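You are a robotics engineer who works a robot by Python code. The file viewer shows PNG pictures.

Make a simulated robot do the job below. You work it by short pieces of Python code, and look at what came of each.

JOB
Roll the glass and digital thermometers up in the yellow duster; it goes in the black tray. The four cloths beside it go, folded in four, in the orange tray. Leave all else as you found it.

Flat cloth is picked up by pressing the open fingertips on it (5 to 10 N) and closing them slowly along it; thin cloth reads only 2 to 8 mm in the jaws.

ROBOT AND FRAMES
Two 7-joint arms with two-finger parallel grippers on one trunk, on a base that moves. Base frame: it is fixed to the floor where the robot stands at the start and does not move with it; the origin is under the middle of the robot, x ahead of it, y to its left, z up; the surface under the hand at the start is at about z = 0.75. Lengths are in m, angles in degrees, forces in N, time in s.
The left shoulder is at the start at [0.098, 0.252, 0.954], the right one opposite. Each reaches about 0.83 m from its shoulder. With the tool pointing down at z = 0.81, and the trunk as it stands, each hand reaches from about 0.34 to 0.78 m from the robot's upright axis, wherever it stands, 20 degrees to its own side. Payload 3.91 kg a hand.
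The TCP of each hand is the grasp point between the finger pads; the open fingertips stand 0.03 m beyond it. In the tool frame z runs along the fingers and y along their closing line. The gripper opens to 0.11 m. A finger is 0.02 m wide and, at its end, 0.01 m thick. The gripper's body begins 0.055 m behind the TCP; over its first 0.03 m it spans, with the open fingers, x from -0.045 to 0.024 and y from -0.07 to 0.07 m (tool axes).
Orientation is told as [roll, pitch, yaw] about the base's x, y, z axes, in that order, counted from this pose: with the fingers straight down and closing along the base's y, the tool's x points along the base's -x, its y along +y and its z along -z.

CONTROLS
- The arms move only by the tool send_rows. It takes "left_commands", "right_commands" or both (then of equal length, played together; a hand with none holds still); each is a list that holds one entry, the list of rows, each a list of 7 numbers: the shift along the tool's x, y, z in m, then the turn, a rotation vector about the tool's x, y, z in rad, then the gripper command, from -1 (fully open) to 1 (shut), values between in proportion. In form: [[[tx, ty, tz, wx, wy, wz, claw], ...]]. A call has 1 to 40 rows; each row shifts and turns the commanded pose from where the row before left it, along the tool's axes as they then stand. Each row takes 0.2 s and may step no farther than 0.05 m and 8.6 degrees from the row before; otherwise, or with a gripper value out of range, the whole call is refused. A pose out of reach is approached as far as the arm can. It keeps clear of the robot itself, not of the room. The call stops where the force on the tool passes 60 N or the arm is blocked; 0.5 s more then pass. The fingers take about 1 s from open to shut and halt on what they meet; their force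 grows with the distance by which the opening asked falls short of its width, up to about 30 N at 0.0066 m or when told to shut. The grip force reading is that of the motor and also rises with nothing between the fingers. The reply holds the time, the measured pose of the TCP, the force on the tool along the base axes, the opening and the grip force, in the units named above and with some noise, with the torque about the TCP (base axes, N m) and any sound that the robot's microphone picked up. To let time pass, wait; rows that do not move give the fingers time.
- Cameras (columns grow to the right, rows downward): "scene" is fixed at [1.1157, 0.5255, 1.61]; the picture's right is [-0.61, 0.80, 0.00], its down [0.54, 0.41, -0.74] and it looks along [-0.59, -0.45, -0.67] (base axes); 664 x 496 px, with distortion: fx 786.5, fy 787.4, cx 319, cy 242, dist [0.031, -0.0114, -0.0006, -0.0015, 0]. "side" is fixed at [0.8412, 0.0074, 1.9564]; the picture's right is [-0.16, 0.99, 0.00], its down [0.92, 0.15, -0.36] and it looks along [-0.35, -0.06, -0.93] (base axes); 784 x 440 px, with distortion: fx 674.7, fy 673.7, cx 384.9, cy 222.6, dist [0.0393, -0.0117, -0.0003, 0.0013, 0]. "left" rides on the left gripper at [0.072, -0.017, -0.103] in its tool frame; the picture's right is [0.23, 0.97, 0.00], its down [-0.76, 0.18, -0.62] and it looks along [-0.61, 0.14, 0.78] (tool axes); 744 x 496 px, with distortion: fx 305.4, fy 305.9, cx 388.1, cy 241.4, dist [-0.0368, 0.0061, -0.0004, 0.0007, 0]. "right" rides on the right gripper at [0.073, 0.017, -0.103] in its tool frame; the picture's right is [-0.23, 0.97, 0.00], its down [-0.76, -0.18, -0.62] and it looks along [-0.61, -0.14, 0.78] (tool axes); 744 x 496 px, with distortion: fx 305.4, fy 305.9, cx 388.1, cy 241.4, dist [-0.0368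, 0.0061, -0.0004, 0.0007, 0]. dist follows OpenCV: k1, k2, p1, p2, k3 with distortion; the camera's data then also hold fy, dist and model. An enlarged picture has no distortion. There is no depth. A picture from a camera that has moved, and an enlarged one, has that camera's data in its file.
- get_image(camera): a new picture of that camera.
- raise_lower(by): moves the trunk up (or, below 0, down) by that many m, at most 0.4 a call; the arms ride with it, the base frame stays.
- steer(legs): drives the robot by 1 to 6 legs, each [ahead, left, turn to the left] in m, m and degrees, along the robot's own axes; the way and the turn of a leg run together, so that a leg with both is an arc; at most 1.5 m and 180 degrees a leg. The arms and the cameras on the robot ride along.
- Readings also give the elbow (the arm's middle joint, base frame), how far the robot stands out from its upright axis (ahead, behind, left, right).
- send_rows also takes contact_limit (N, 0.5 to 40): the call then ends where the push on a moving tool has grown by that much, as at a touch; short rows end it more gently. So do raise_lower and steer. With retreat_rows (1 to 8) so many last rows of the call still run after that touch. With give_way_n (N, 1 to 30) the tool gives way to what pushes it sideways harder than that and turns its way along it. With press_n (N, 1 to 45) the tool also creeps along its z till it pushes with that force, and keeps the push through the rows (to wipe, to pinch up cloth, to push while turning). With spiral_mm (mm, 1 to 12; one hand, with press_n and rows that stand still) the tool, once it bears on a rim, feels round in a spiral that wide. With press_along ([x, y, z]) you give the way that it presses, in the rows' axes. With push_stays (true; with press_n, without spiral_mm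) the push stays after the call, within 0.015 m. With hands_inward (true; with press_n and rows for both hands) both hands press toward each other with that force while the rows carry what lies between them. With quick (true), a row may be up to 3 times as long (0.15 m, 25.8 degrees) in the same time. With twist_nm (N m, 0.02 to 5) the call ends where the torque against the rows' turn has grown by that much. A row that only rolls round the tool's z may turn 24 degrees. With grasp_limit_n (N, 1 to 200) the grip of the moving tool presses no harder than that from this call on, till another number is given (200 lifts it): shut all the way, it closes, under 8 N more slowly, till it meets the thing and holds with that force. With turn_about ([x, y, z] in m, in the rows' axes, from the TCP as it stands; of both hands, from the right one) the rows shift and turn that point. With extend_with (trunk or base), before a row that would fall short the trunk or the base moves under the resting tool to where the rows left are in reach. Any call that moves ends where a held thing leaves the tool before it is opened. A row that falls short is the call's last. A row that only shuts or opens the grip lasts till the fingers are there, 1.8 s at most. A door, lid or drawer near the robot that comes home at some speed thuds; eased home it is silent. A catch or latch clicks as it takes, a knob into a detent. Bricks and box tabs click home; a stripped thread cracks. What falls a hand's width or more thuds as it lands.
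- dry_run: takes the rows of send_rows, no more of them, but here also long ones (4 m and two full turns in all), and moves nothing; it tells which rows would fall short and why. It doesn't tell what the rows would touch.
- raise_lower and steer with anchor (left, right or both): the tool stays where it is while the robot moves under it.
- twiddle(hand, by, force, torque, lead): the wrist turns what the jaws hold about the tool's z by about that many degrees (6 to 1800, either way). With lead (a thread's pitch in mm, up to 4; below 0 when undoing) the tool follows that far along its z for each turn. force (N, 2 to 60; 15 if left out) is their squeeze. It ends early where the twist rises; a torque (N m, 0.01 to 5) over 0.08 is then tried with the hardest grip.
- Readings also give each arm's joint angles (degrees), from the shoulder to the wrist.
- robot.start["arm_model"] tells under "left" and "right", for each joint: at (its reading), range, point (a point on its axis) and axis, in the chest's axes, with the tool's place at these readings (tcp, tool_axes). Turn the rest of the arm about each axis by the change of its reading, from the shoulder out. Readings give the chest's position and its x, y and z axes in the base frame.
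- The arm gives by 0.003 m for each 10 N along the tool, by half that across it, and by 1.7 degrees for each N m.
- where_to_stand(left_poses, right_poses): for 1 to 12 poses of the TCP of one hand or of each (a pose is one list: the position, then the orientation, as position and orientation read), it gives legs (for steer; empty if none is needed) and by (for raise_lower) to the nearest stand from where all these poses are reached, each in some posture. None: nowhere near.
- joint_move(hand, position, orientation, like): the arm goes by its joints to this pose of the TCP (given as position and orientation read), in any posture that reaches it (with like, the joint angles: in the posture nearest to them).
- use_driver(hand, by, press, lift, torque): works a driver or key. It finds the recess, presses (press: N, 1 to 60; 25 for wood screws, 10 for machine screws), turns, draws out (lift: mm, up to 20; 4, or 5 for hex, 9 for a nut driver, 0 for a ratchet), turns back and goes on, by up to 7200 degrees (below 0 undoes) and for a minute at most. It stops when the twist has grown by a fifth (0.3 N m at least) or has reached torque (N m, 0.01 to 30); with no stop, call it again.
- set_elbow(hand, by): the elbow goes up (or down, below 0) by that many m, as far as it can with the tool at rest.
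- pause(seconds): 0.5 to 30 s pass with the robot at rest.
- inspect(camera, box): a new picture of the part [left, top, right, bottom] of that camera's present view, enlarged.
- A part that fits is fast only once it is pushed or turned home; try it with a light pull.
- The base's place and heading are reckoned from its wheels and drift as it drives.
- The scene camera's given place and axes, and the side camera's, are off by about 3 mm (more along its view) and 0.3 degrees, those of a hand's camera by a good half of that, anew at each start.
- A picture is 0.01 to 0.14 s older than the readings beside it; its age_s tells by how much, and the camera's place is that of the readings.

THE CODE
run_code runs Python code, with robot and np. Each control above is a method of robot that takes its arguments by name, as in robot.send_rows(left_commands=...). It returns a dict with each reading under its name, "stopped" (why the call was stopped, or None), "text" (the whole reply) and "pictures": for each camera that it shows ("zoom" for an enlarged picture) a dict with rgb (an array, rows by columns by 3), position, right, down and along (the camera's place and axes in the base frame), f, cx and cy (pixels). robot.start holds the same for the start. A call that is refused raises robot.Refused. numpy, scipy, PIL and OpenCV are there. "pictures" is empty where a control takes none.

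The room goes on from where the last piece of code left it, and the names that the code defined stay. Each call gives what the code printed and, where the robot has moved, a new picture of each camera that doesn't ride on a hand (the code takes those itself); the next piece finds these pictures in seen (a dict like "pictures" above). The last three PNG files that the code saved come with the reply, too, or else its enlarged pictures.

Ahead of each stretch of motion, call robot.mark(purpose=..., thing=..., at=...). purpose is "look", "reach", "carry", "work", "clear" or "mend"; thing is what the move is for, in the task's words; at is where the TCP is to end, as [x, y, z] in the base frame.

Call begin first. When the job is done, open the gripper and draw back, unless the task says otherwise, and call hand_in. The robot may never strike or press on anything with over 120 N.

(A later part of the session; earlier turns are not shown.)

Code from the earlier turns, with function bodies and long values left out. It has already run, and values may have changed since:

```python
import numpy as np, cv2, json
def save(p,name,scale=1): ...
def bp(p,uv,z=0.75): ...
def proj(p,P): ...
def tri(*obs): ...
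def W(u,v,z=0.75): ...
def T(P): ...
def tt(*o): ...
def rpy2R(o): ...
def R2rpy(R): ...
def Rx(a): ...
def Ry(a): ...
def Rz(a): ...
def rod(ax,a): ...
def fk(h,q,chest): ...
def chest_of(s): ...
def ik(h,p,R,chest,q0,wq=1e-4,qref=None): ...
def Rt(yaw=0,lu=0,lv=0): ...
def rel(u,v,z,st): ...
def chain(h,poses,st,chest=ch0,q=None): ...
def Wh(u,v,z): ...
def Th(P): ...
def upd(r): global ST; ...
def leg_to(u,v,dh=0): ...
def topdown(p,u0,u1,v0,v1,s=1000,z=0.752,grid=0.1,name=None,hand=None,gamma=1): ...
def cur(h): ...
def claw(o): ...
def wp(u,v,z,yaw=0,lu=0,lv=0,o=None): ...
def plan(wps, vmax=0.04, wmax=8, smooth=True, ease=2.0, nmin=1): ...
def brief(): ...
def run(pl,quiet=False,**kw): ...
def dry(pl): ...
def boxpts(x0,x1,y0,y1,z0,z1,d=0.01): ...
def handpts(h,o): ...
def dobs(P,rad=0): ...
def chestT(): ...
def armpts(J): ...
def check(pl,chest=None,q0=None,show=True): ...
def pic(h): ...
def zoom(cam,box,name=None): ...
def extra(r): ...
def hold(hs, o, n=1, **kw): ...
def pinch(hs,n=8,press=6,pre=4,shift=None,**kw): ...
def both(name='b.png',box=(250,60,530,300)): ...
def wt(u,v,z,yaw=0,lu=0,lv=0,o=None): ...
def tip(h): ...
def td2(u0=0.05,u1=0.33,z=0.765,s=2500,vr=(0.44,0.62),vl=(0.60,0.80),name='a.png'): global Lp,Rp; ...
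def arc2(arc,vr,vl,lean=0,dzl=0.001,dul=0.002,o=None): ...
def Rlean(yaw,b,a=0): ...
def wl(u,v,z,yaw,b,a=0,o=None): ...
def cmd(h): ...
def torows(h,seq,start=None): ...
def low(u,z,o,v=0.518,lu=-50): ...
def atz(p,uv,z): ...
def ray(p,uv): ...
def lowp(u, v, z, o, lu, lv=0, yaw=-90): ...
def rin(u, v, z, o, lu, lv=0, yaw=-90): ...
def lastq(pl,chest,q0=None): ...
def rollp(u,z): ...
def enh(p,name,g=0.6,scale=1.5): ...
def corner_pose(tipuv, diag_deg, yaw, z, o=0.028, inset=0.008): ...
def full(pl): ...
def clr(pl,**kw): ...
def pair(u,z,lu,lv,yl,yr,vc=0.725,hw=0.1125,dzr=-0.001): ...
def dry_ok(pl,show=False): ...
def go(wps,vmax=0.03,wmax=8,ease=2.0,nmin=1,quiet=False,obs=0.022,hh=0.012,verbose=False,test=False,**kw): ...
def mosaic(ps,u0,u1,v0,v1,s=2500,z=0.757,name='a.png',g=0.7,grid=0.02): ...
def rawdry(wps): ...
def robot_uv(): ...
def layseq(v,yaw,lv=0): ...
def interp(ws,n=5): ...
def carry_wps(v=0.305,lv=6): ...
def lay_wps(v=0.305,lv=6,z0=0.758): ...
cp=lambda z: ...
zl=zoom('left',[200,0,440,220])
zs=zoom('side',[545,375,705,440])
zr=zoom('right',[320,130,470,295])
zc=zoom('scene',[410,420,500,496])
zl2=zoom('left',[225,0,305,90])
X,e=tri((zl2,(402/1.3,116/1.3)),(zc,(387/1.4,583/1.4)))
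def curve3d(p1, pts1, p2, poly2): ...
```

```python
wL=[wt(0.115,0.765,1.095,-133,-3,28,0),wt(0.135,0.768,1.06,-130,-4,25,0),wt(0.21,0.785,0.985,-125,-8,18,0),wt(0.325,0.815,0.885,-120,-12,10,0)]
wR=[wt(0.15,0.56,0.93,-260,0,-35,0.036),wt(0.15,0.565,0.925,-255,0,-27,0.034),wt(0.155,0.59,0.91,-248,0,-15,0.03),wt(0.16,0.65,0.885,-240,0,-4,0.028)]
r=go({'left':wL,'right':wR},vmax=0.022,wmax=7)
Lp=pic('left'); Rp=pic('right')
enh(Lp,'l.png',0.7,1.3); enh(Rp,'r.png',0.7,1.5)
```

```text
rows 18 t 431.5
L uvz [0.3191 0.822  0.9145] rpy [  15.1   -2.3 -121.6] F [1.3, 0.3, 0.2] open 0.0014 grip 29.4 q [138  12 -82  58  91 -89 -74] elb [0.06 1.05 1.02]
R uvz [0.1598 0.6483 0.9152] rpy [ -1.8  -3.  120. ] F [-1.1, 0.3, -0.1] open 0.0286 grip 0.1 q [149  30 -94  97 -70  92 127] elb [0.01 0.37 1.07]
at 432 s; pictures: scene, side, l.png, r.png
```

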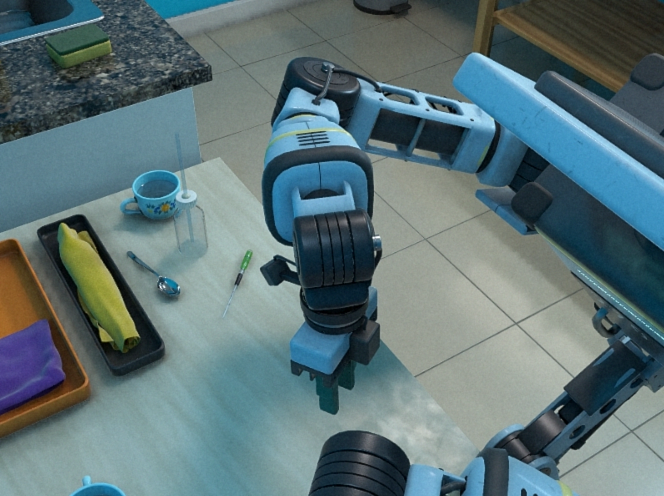

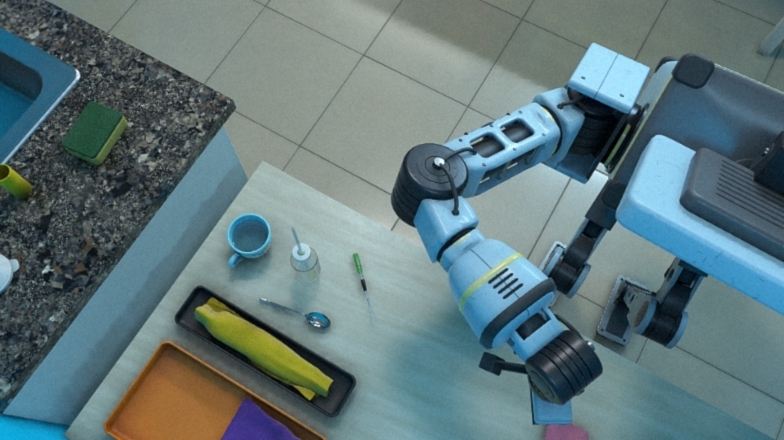

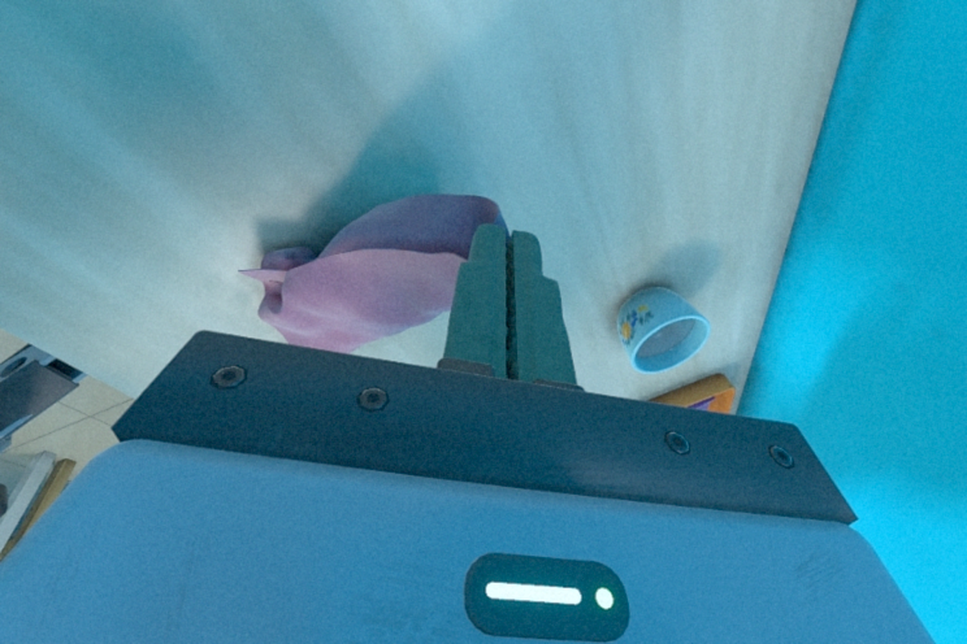

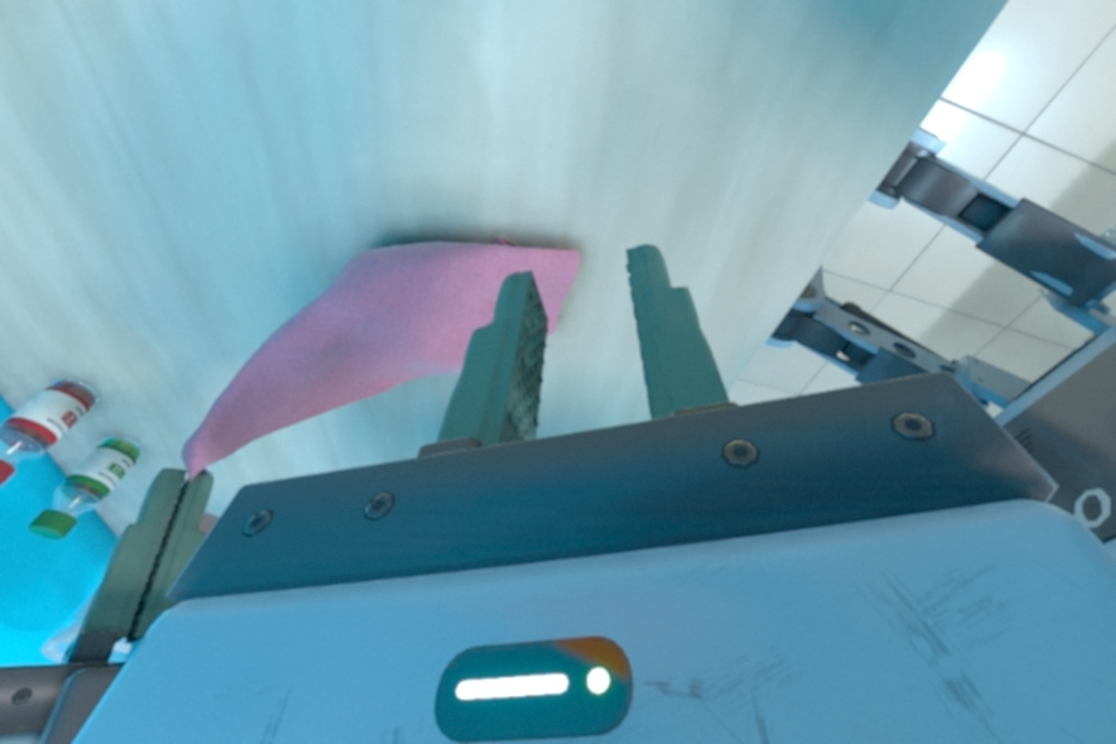

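```python
zl=zoom('left',[165,165,285,275]); enh(zl,'z1.png',0.65,1.5)
zs=zoom('side',[535,405,615,440]); enh(zs,'z2.png',0.65,1.2)
zr=zoom('right',[230,140,410,270]); enh(zr,'z3.png',0.65,1.4)
for z in (0.76,0.78,0.80,0.82): print(z,np.round(Th(bp(Lp,(238/1.3,271/1.3),z)),4))
```

```text
0.76 [0.154  0.7897 0.76  ]
0.78 [0.1675 0.7994 0.78  ]
0.8 [0.181  0.8091 0.8   ]
0.82 [0.1946 0.8188 0.82  ]
at 432 s; pictures: z1.png, z2.png, z3.png
```

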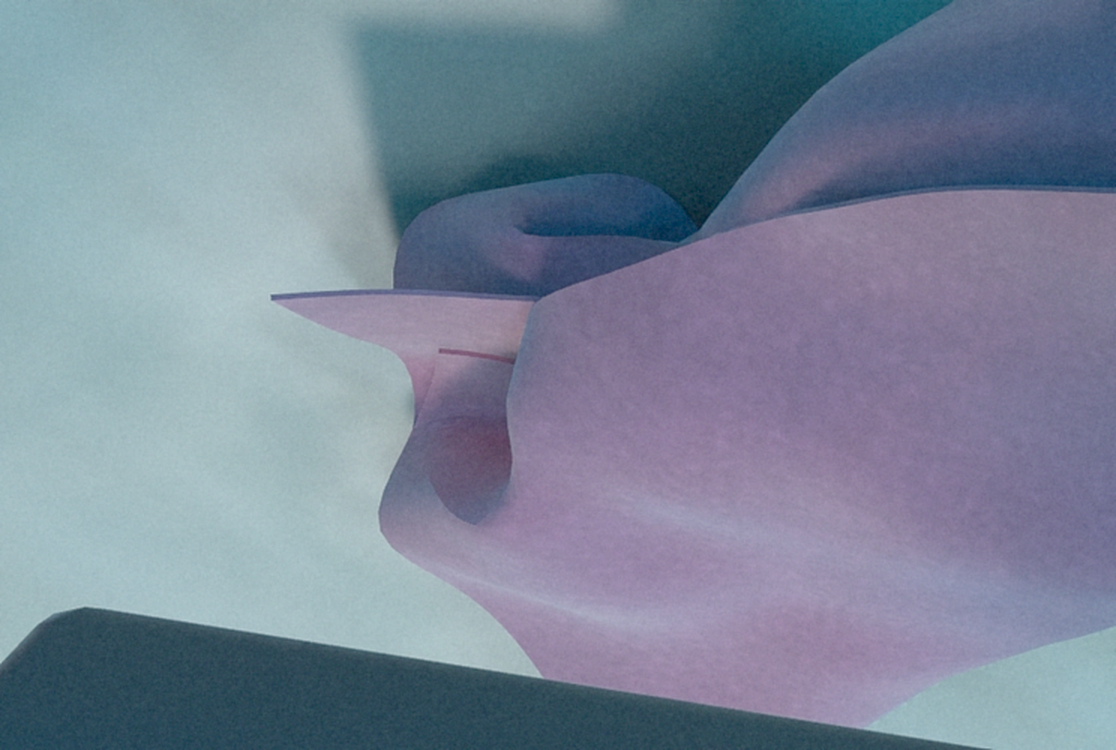

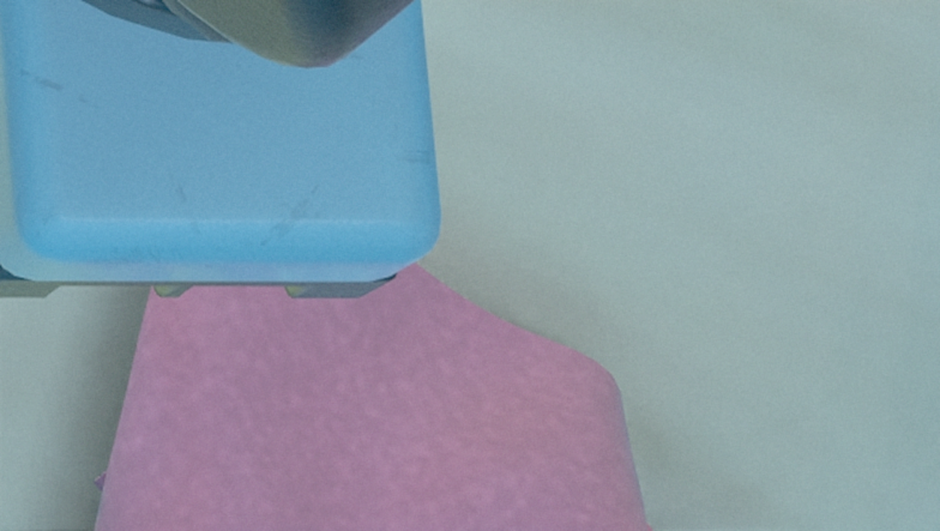

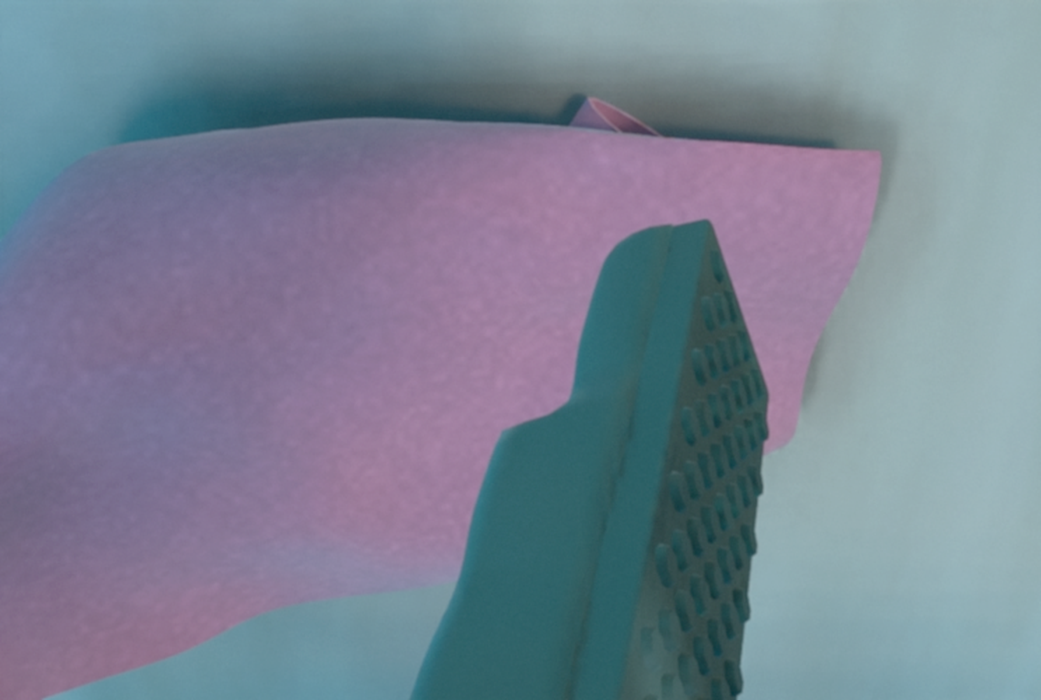

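```python
zl_a=zl
robot.mark(purpose='reach',thing='pink cloth',at=list(map(float,Wh(0.16,0.79,0.80))))
r=go({'right':[wt(0.15,0.72,0.865,-255,0,-2,0.055),wt(0.145,0.785,0.85,-270,0,0,0.07)]},vmax=0.025,verbose=True)
Rp=pic('right')
zr=zoom('right',[250,40,520,270]); enh(zr,'z3.png',0.65,1.6)
zl=zoom('left',[165,165,285,275]); enh(zl,'z1.png',0.65,1.2)
```

```text
right hand {} arm {} zmin 0.850 ikerr 0.0000 qmin [149.   8. -98.  86. -70.  87. 129.] qmax [149.  30. -94.  97. -69.  91. 166.]
left hand {} arm {} zmin 0.883 ikerr 0.0000 qmin [138.  12. -81.  58.  91. -89. -74.] qmax [138.  12. -81.  58.  91. -89. -74.]
hand-hand 0.054

rows 8 t 433.6
L uvz [0.3189 0.8218 0.9148] rpy [  15.2   -2.3 -121.6] F [1.4, 0.1, 0.2] open 0.0014 grip 29.9 q [138  12 -82  58  91 -89 -74] elb [0.06 1.05 1.02]
R uvz [0.1453 0.7848 0.8796] rpy [ 0.1 -0.4 90.1] F [-0.8, 0.3, -0.2] open 0.0686 grip 0.0 q [149   8 -98  86 -68  86 166] elb [0.04 0.49 1.08]
at 434 s; pictures: scene, side, z3.png, z1.png
```

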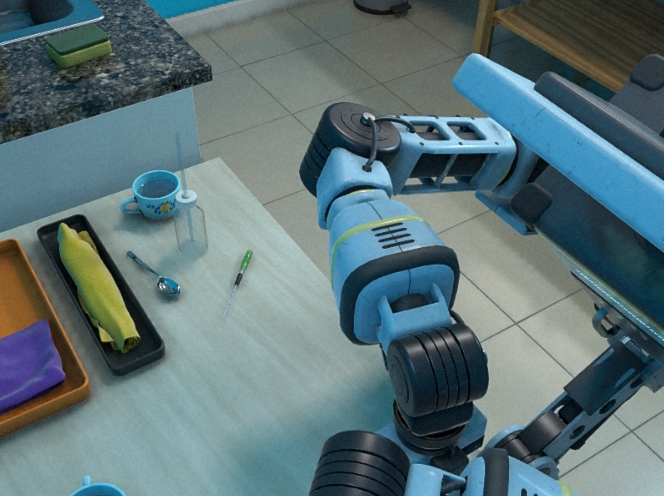

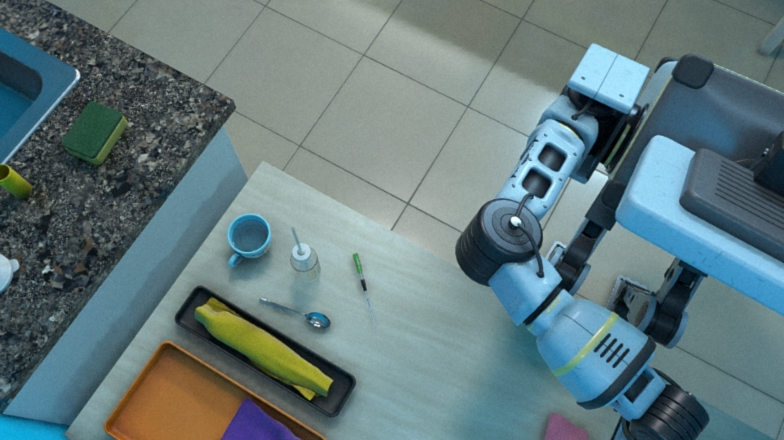

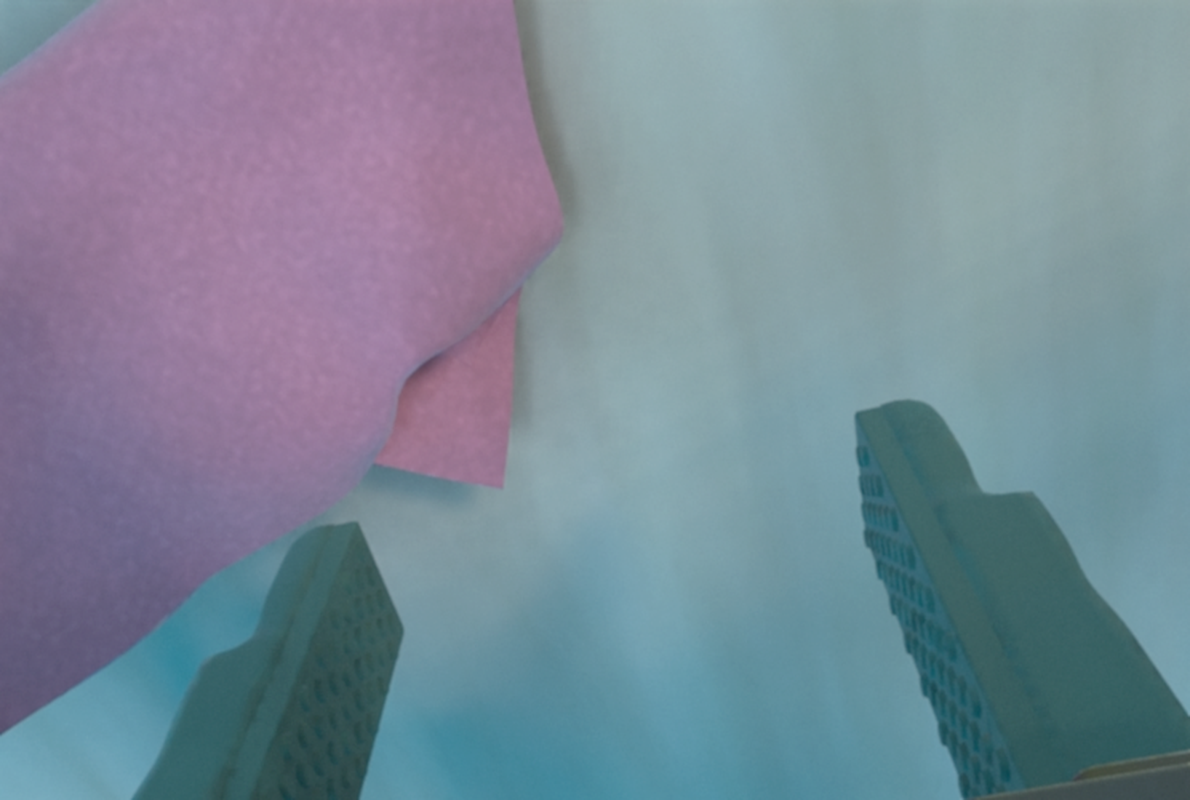

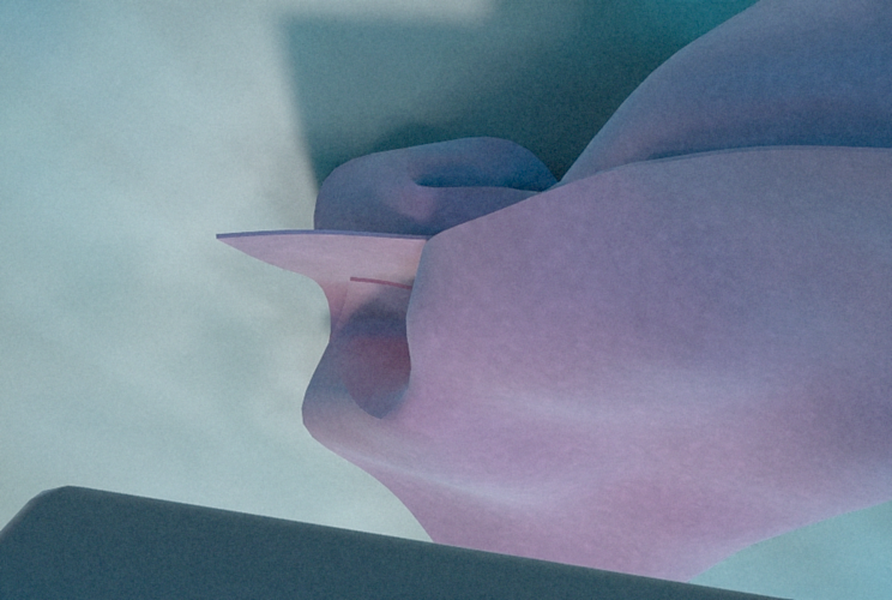

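```python
X,e=tri((zl,(217/1.2,236/1.2)),(zr,(503/1.6,488/1.6))); print('tip',np.round(Th(X),4),e); Btip=Th(X)
X,e=tri((zl,(303/1.2,420/1.2)),(zr,(565/1.6,230/1.6))); print('fold corner',np.round(Th(X),4),e)
print('held',tip('left'),np.linalg.norm(np.array(tip('left'))-Btip))
print('corner edge A-side'); _=curve3d(zr,np.array([(460,480),(420,473),(378,464)])/1.6,zl,np.array([(217,236),(300,232),(430,238)])/1.2)
print('corner other edge'); _=curve3d(zr,np.array([(508,430),(514,370),(520,300)])/1.6,zl,np.array([(217,236),(270,262),(318,280),(331,310),(328,345),(305,395)])/1.2)
print('top edge'); _=curve3d(zr,np.array([(350,490),(290,535),(215,575),(120,655),(20,720)])/1.6,zl,np.array([(430,238),(540,195),(640,160),(760,146),(890,148)])/1.2)
for z in (0.765,0.775,0.785): print(z,proj(zr,bp(zl,(351/1.2,279/1.2),z))*1.6, np.round(Th(bp(zl,(351/1.2,279/1.2),z)),4))
```

```text
tip [0.1721 0.8042 0.7884] [0.0013, 0.0013]
fold corner [0.1485 0.7622 0.7753] [0.0013, 0.0013]
held [0.325  0.8167 0.8859] 0.18172550927525177
corner edge A-side
[0.179  0.8012 0.789 ] [0.0001, 0.0001] [219. 195.]
[0.1863 0.7977 0.7894] [0.0, 0.0] [272. 194.]
[0.1936 0.7937 0.79  ] [0.0001, 0.0001] [325. 197.]
corner other edge
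[0.1684 0.7968 0.7798] [0.0001, 0.0001] [196. 204.]
[0.165  0.7879 0.7718] [0.0, 0.0] [225. 218.]
[0.1614 0.7775 0.7618] [0.0001, 0.0001] [259. 231.]
top edge
[0.2001 0.7947 0.7953] [0.0011, 0.0011] [358. 198.]
[0.2112 0.7982 0.8035] [0.0001, 0.0001] [390. 186.]
[0.2266 0.8006 0.8087] [0.0, 0.0] [461. 158.]
[0.2451 0.8065 0.8215] [0.0, 0.0] [540. 133.]
[0.262  0.8089 0.8334] [0.0001, 0.0001] [633. 122.]
0.765 [[484.3693 306.256 ]] [0.1683 0.7762 0.765 ]
0.775 [[458.114  357.0225]] [0.1746 0.7816 0.775 ]
0.785 [[430.9602 409.5262]] [0.1809 0.7871 0.785 ]
at 434 s; pictures: none, as the robot has not moved
```

```python
robot.mark(purpose='work',thing='pink cloth',at=list(map(float,Wh(0.355,0.83,0.94))))
r=go({'left':[wt(0.362,0.822,0.912,-120,-16,10,0)]},vmax=0.012)
Rp=pic('right'); Lp=pic('left')
zr=zoom('right',[170,40,470,280]); enh(zr,'z3.png',0.65,1.6)
zl=zoom('left',[150,140,330,290]); enh(zl,'z1.png',0.65,1.5)
```

```text
rows 6 t 435.2
L uvz [0.3537 0.8263 0.9401] rpy [  19.    -0.1 -121.3] F [1.5, 0.2, -0.2] open 0.0014 grip 30.2 q [141   7 -83  46  90 -86 -82] elb [0.06 1.03 1.04]
R uvz [0.1453 0.785  0.8797] rpy [ 0.1 -0.4 90.1] F [-1.1, 0.3, -0.2] open 0.0686 grip 0.1 q [149   8 -98  86 -68  86 166] elb [0.04 0.49 1.08]
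at 435 s; pictures: scene, side, z3.png, z1.png
```

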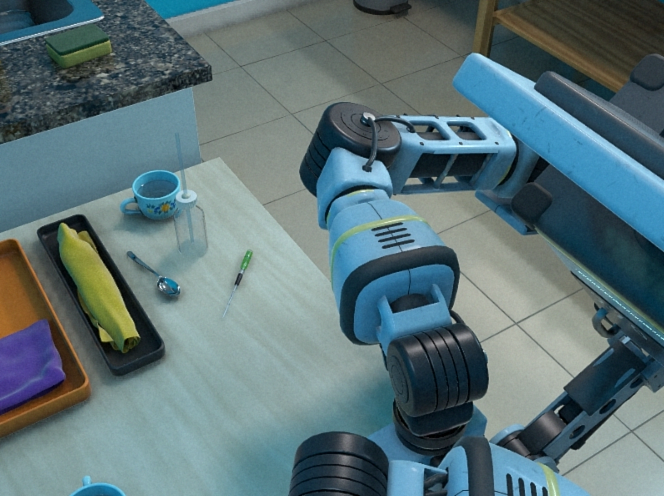

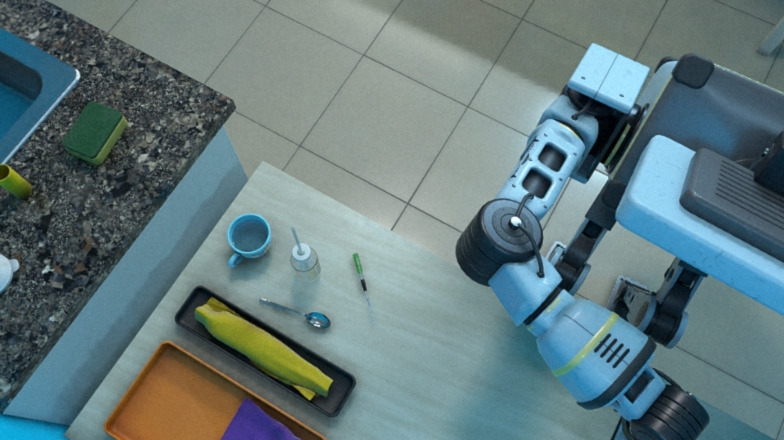

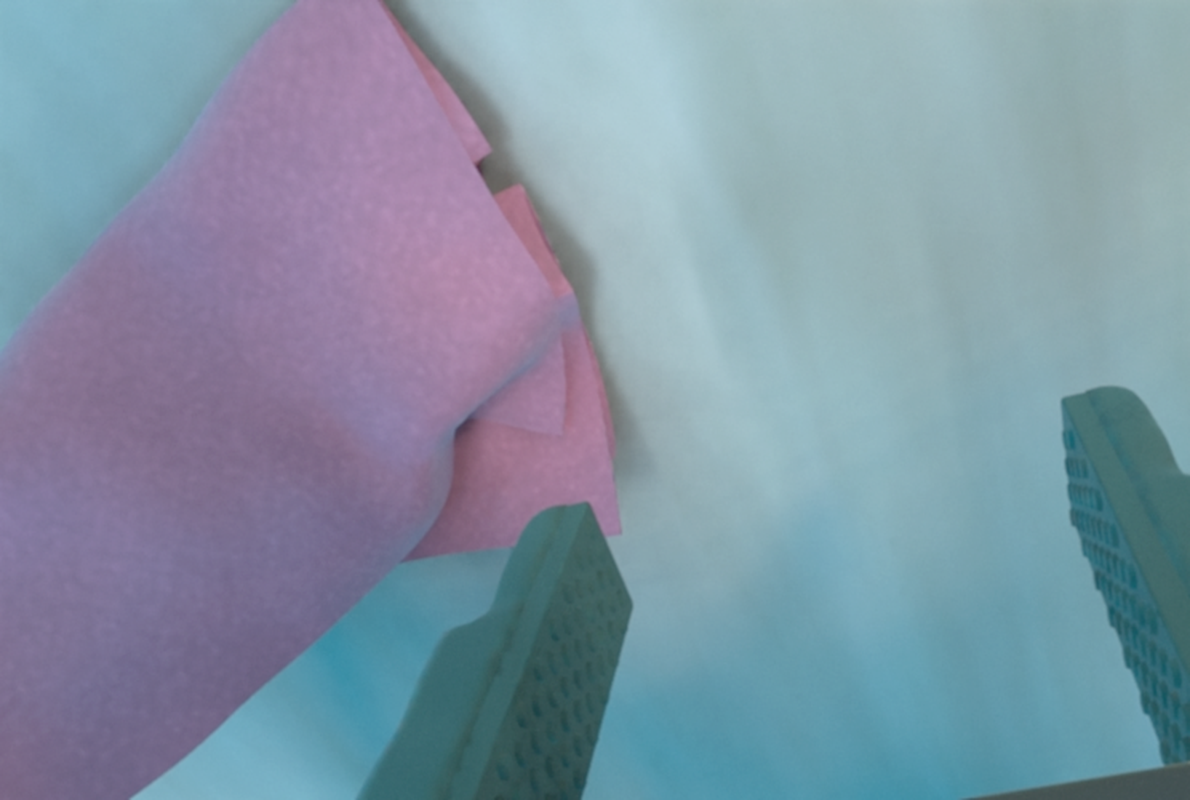

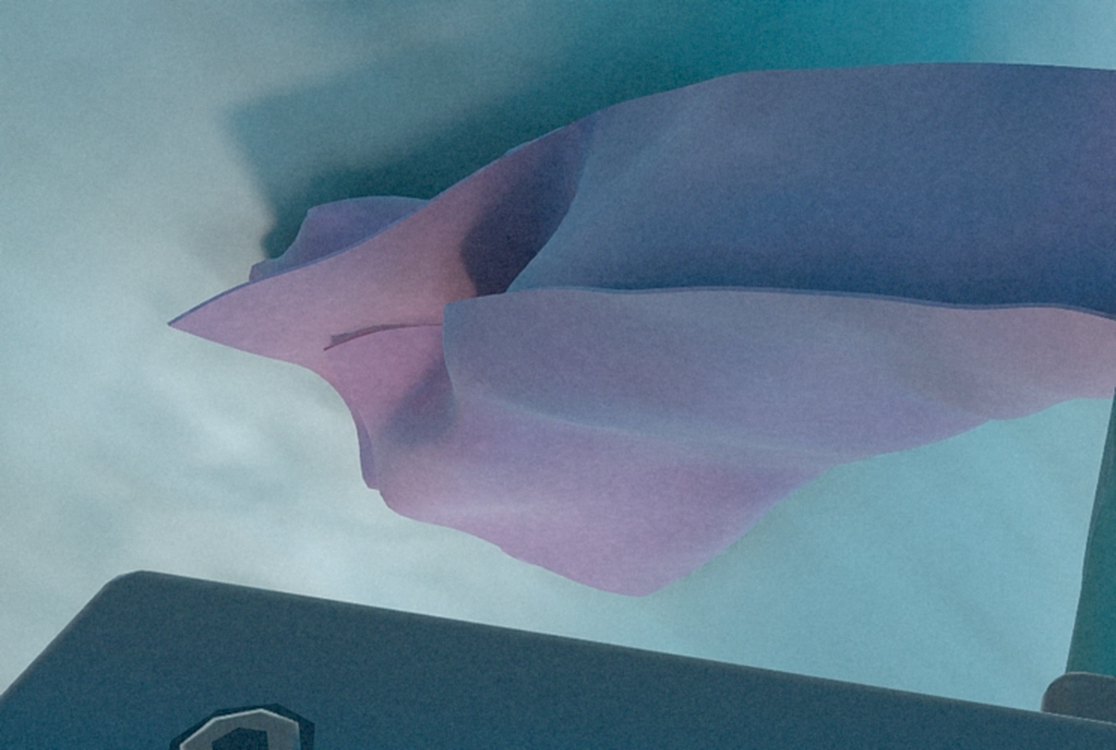

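```python
X,e=tri((zl,(168/1.5,324/1.5)),(zr,(621/1.6,534/1.6))); print('D',np.round(Th(X),4),e); Dt=np.array(Th(X))
X,e=tri((zl,(324/1.5,349/1.5)),(zr,(561/1.6,433/1.6))); print('B',np.round(Th(X),4),e); Bt=np.array(Th(X))
print('edge A-side'); ea=curve3d(zr,np.array([(505,549),(460,553),(410,560)])/1.6,zl,np.array([(168,324),(250,281),(330,255),(430,200),(510,150),(600,110)])/1.5)
print('other edge'); eb=curve3d(zr,np.array([(616,490),(610,440),(597,380)])/1.6,zl,np.array([(168,324),(230,348),(310,370),(345,405),(358,450),(370,488)])/1.5)
print('top edge'); _=curve3d(zr,np.array([(440,510),(380,585),(300,660)])/1.6,zl,np.array([(445,305),(540,288),(700,290),(900,302)])/1.5)
print('ridge',np.round(Th(tri((zl,(455/1.5,400/1.5)),(zr,(455/1.6,432/1.6)))[0]),4))
```

```text
D [0.1996 0.8126 0.7907] [0.0017, 0.0017]
B [0.208  0.7919 0.7781] [0.0017, 0.0017]
edge A-side
[0.225  0.8114 0.7913] [0.0, 0.0] [203. 175.]
[0.236  0.8108 0.7899] [0.0001, 0.0001] [248. 155.]
[0.2496 0.8111 0.7874] [0.0001, 0.0001] [300. 125.]
other edge
[0.198  0.8065 0.784 ] [0.0, 0.0] [123. 220.]
[0.1971 0.7976 0.7774] [0.0, 0.0] [153. 232.]
[0.1975 0.7866 0.7693] [0.0, 0.0] [192. 243.]
top edge
[0.2359 0.7971 0.7918] [0.0023, 0.0023] [297. 203.]
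[0.2452 0.8042 0.8092] [0.0002, 0.0002] [297. 203.]
[0.2597 0.8092 0.8243] [0.0001, 0.0001] [334. 197.]
ridge [0.2248 0.7807 0.7917]
at 435 s; pictures: none, as the robot has not moved
```

```python
for lu,lv in [(-12,8),(-20,8),(0,0)]:
    w=[wt(0.16,0.795,0.845,-235,lu*0.4,lv*0.4,0.05),wt(0.185,0.808,0.825,-190,lu,lv,0.03),wt(0.206,0.812,0.775,-180,lu,lv,0.026)]
    pl=plan({'right':w},vmax=0.02); c=clr(pl); print(lu,lv,c['hh'],c['obs'],c['ik'],dry_ok(pl))
```

```text
-12 8 0.028 1 0 True
-20 8 0.044 1 0 True
0 0 0.02 1 0 True
at 435 s; pictures: scene, side
```

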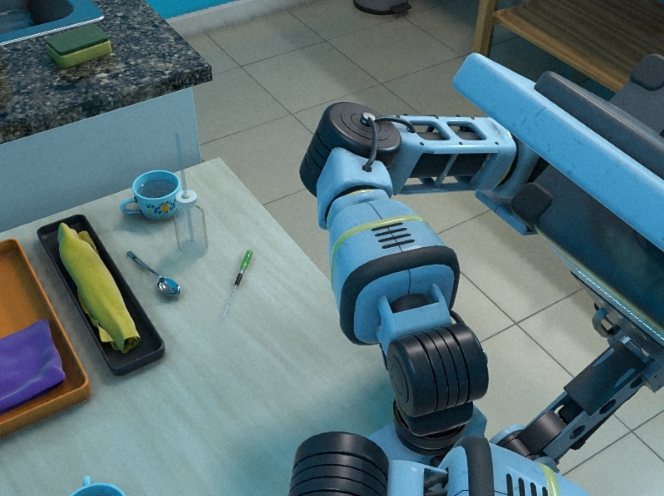

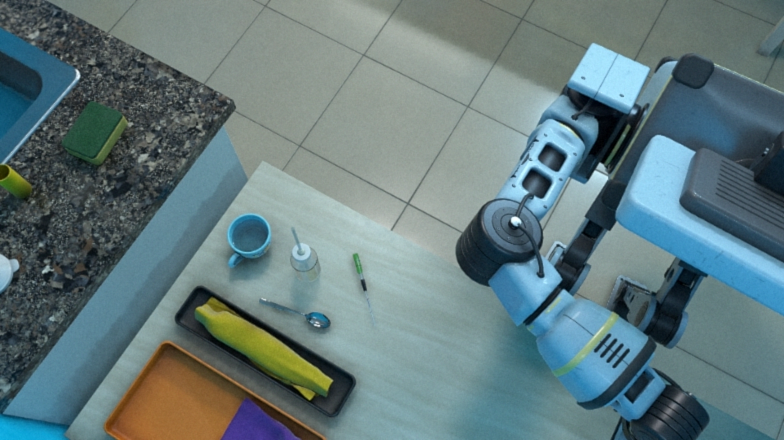

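```python
robot.mark(purpose='reach',thing='pink cloth',at=list(map(float,Wh(0.197,0.816,0.805))))
w=[wt(0.155,0.795,0.845,-232,-8,3,0.05),wt(0.178,0.812,0.828,-195,-16,7,0.032),wt(0.196,0.816,0.805,-180,-18,8,0.026)]
r=go({'right':w},vmax=0.02)
zr2=zoom('right',[270,90,490,280]); enh(zr2,'z3.png',0.65,1.5)
zl2=zoom('left',[150,140,330,290]); enh(zl2,'z1.png',0.65,1.2)
```

```text
rows 14 t 438.3
L uvz [0.3536 0.8263 0.9401] rpy [  19.    -0.1 -121.3] F [1.6, 0.0, -0.2] open 0.0014 grip 30.3 q [141   7 -83  46  90 -86 -82] elb [0.06 1.03 1.04]
R uvz [0.187  0.8198 0.8333] rpy [  8.3  18.3 179.9] F [-1.1, 0.4, -0.1] open 0.0266 grip 0.0 q [ 146   -2 -102   82  -90   86   84] elb [0.05 0.55 1.05]
at 438 s; pictures: scene, side, z3.png, z1.png
```

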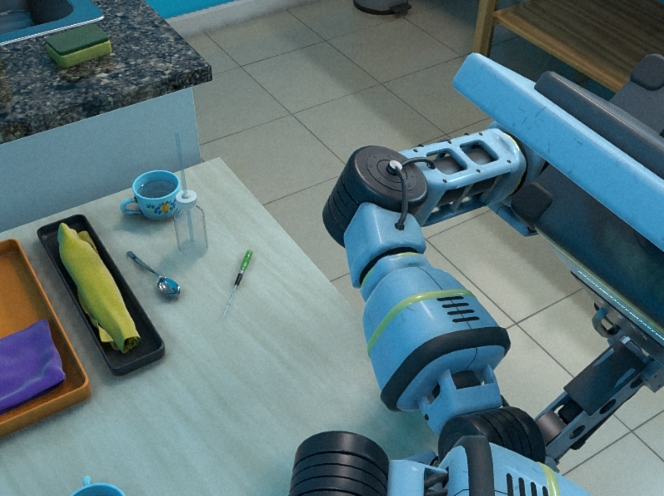

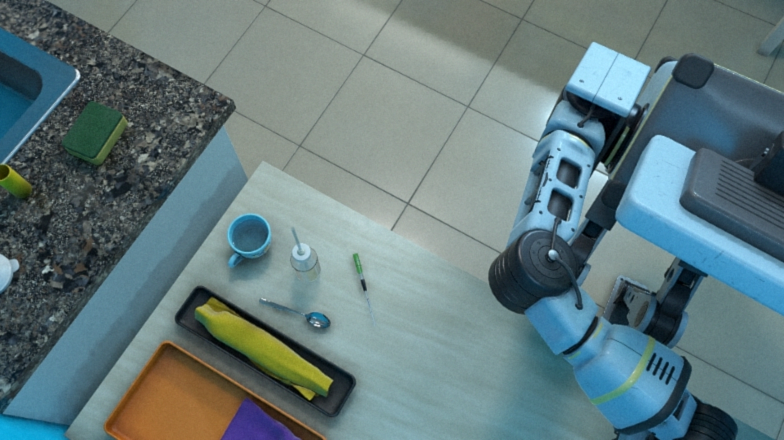

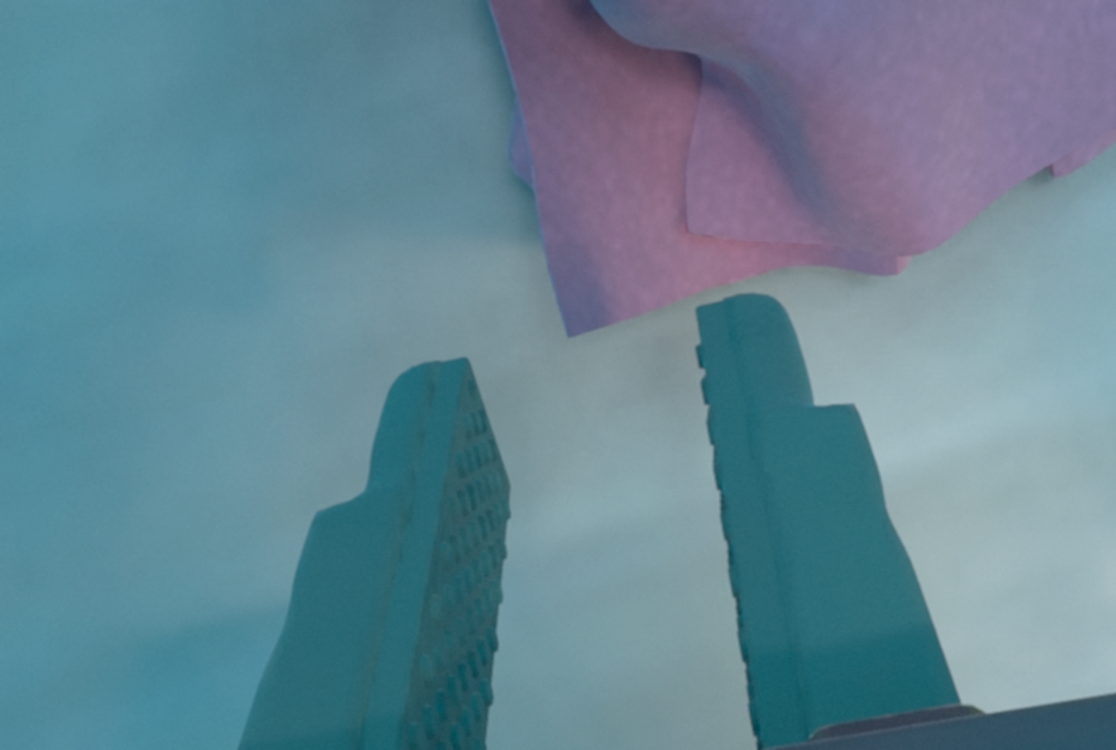

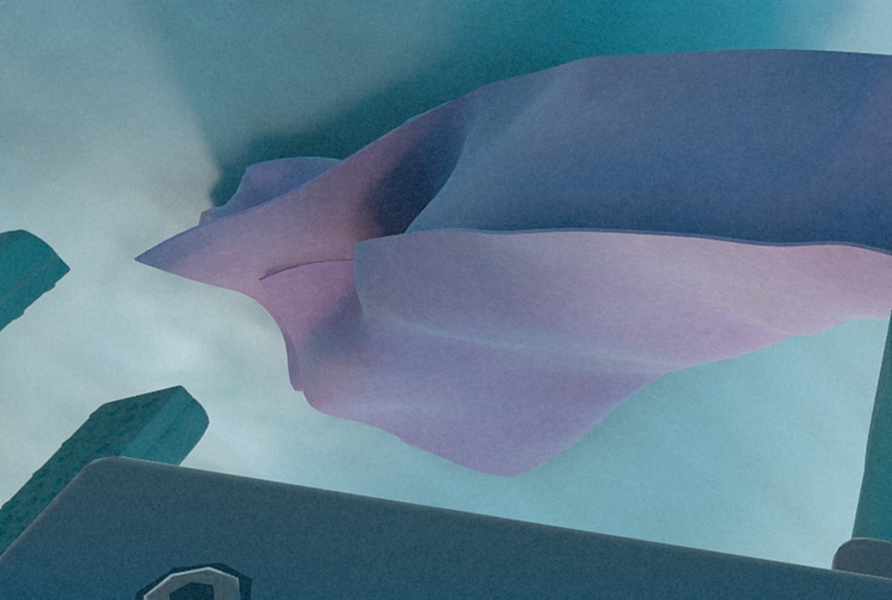

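```python
X,e=tri((zr2,(568/1.5,337/1.5)),(zr,(621/1.6,534/1.6))); print('D',np.round(Th(X),4),e); Dt=np.array(Th(X))
X,e=tri((zr2,(688/1.5,232/1.5)),(zr,(561/1.6,433/1.6))); print('B',np.round(Th(X),4),e)
print(tip('right'))
```

```text
D [0.2016 0.8171 0.7836] [0.0008, 0.0008]
B [0.2101 0.7956 0.7709] [0.0007, 0.0007]
[0.1963 0.8155 0.8051]
at 438 s; pictures: none, as the robot has not moved
```

```python
import inspect as _i
print(brief())
```

```text
L uvz [0.3536 0.8263 0.9401] rpy [  19.    -0.1 -121.3] F [1.6, 0.0, -0.2] open 0.0014 grip 30.3 q [141   7 -83  46  90 -86 -82] elb [0.06 1.03 1.04]
R uvz [0.187  0.8198 0.8333] rpy [  8.3  18.3 179.9] F [-1.1, 0.4, -0.1] open 0.0266 grip 0.0 q [ 146   -2 -102   82  -90   86   84] elb [0.05 0.55 1.05]
None
at 438 s; pictures: none, as the robot has not moved
```

```python
Rp=pic('right'); Lp=pic('left')
enh(Rp,'a.png',0.7,1.5); enh(Lp,'b.png',0.7,1.5)
S=pic('scene'); save(S,'c.png',1.5)
```

```text
at 438 s; pictures: a.png, b.png, c.png
```

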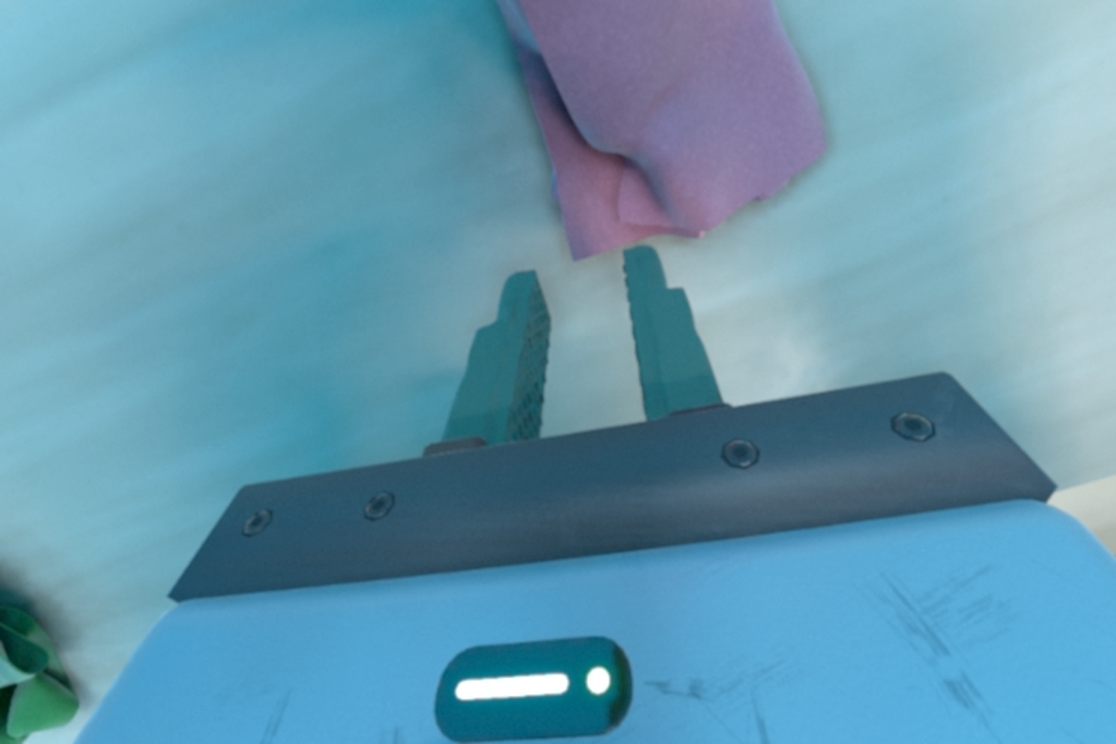

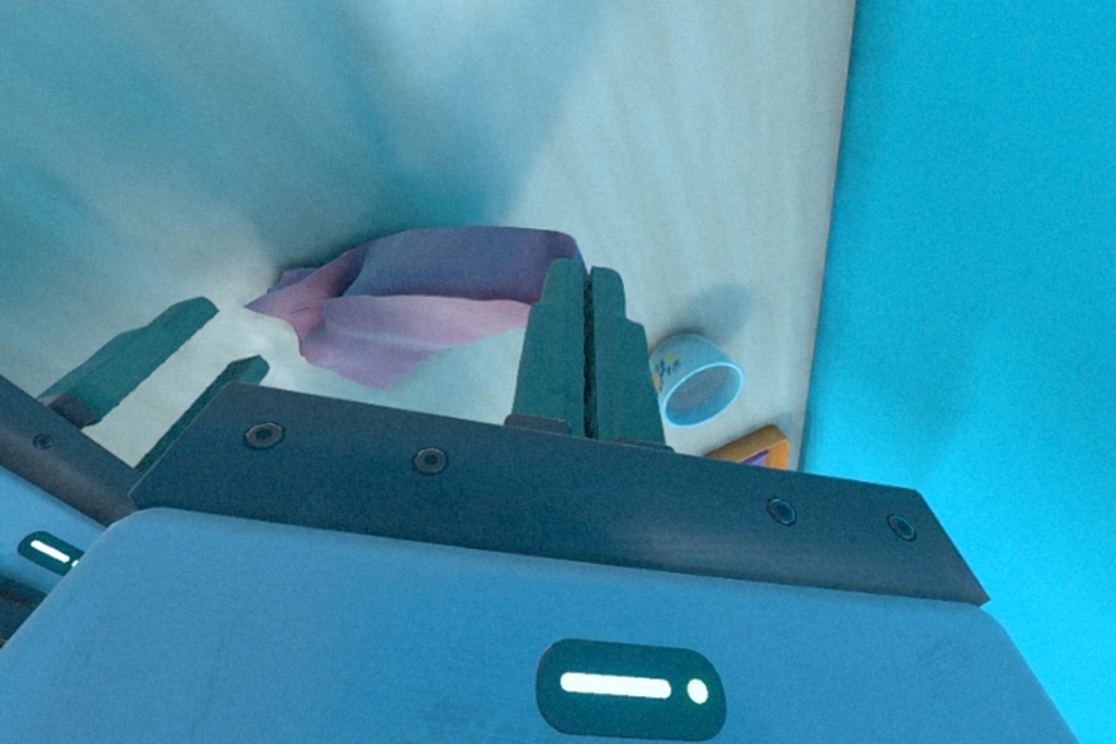

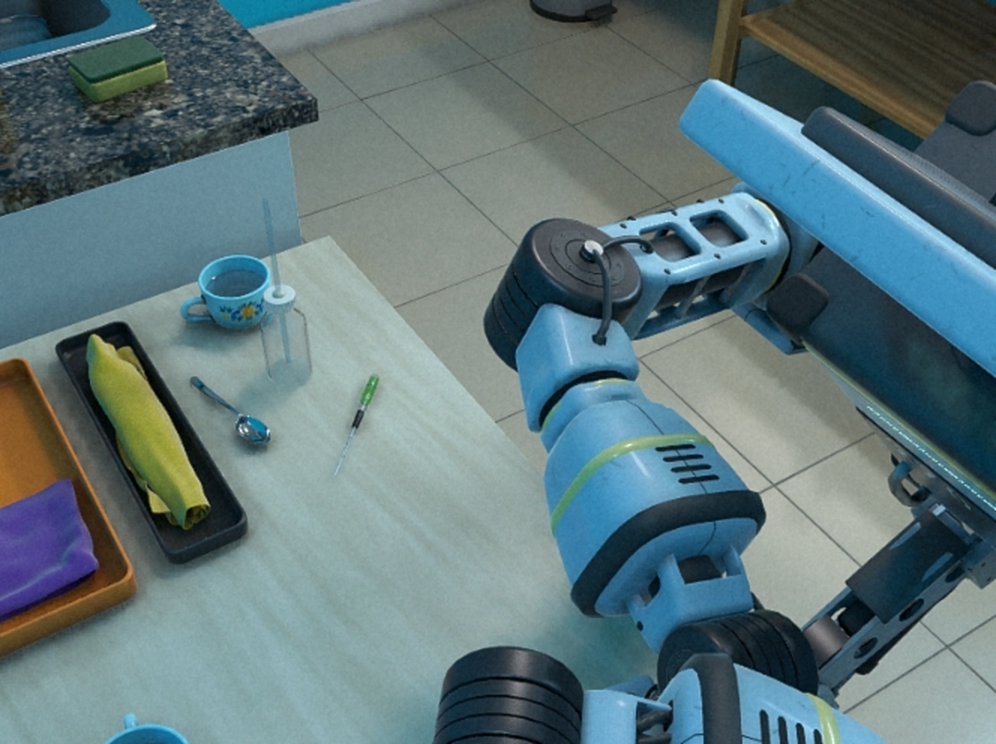

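```python
robot.mark(purpose='reach',thing='pink cloth, second corner',at=list(map(float,Wh(0.2,0.819,0.797))))
r=go({'right':[wt(0.202,0.8165,0.785,-180,-18,8,0.026),wt(0.209,0.8155,0.769,-180,-18,8,0.026)]},vmax=0.012,ease=1.5)
Rz=zoom('right',(290,90,490,260)); enh(Rz,'a.png',0.7,1.3)
Lz=zoom('left',(80,130,300,280)); enh(Lz,'b.png',0.7,1.3)
```

```text
rows 5 t 439.6
L uvz [0.3536 0.8264 0.94  ] rpy [  19.    -0.1 -121.3] F [1.5, 0.1, -0.2] open 0.0014 grip 29.8 q [141   7 -83  46  90 -86 -82] elb [0.06 1.03 1.04]
R uvz [0.1998 0.8206 0.7975] rpy [   8.    17.8 -179.9] F [-1.2, 0.5, -0.1] open 0.0266 grip 0.0 q [ 142   -3 -104   79  -92   83   83] elb [0.05 0.56 1.03]
at 440 s; pictures: scene, side, a.png, b.png
```

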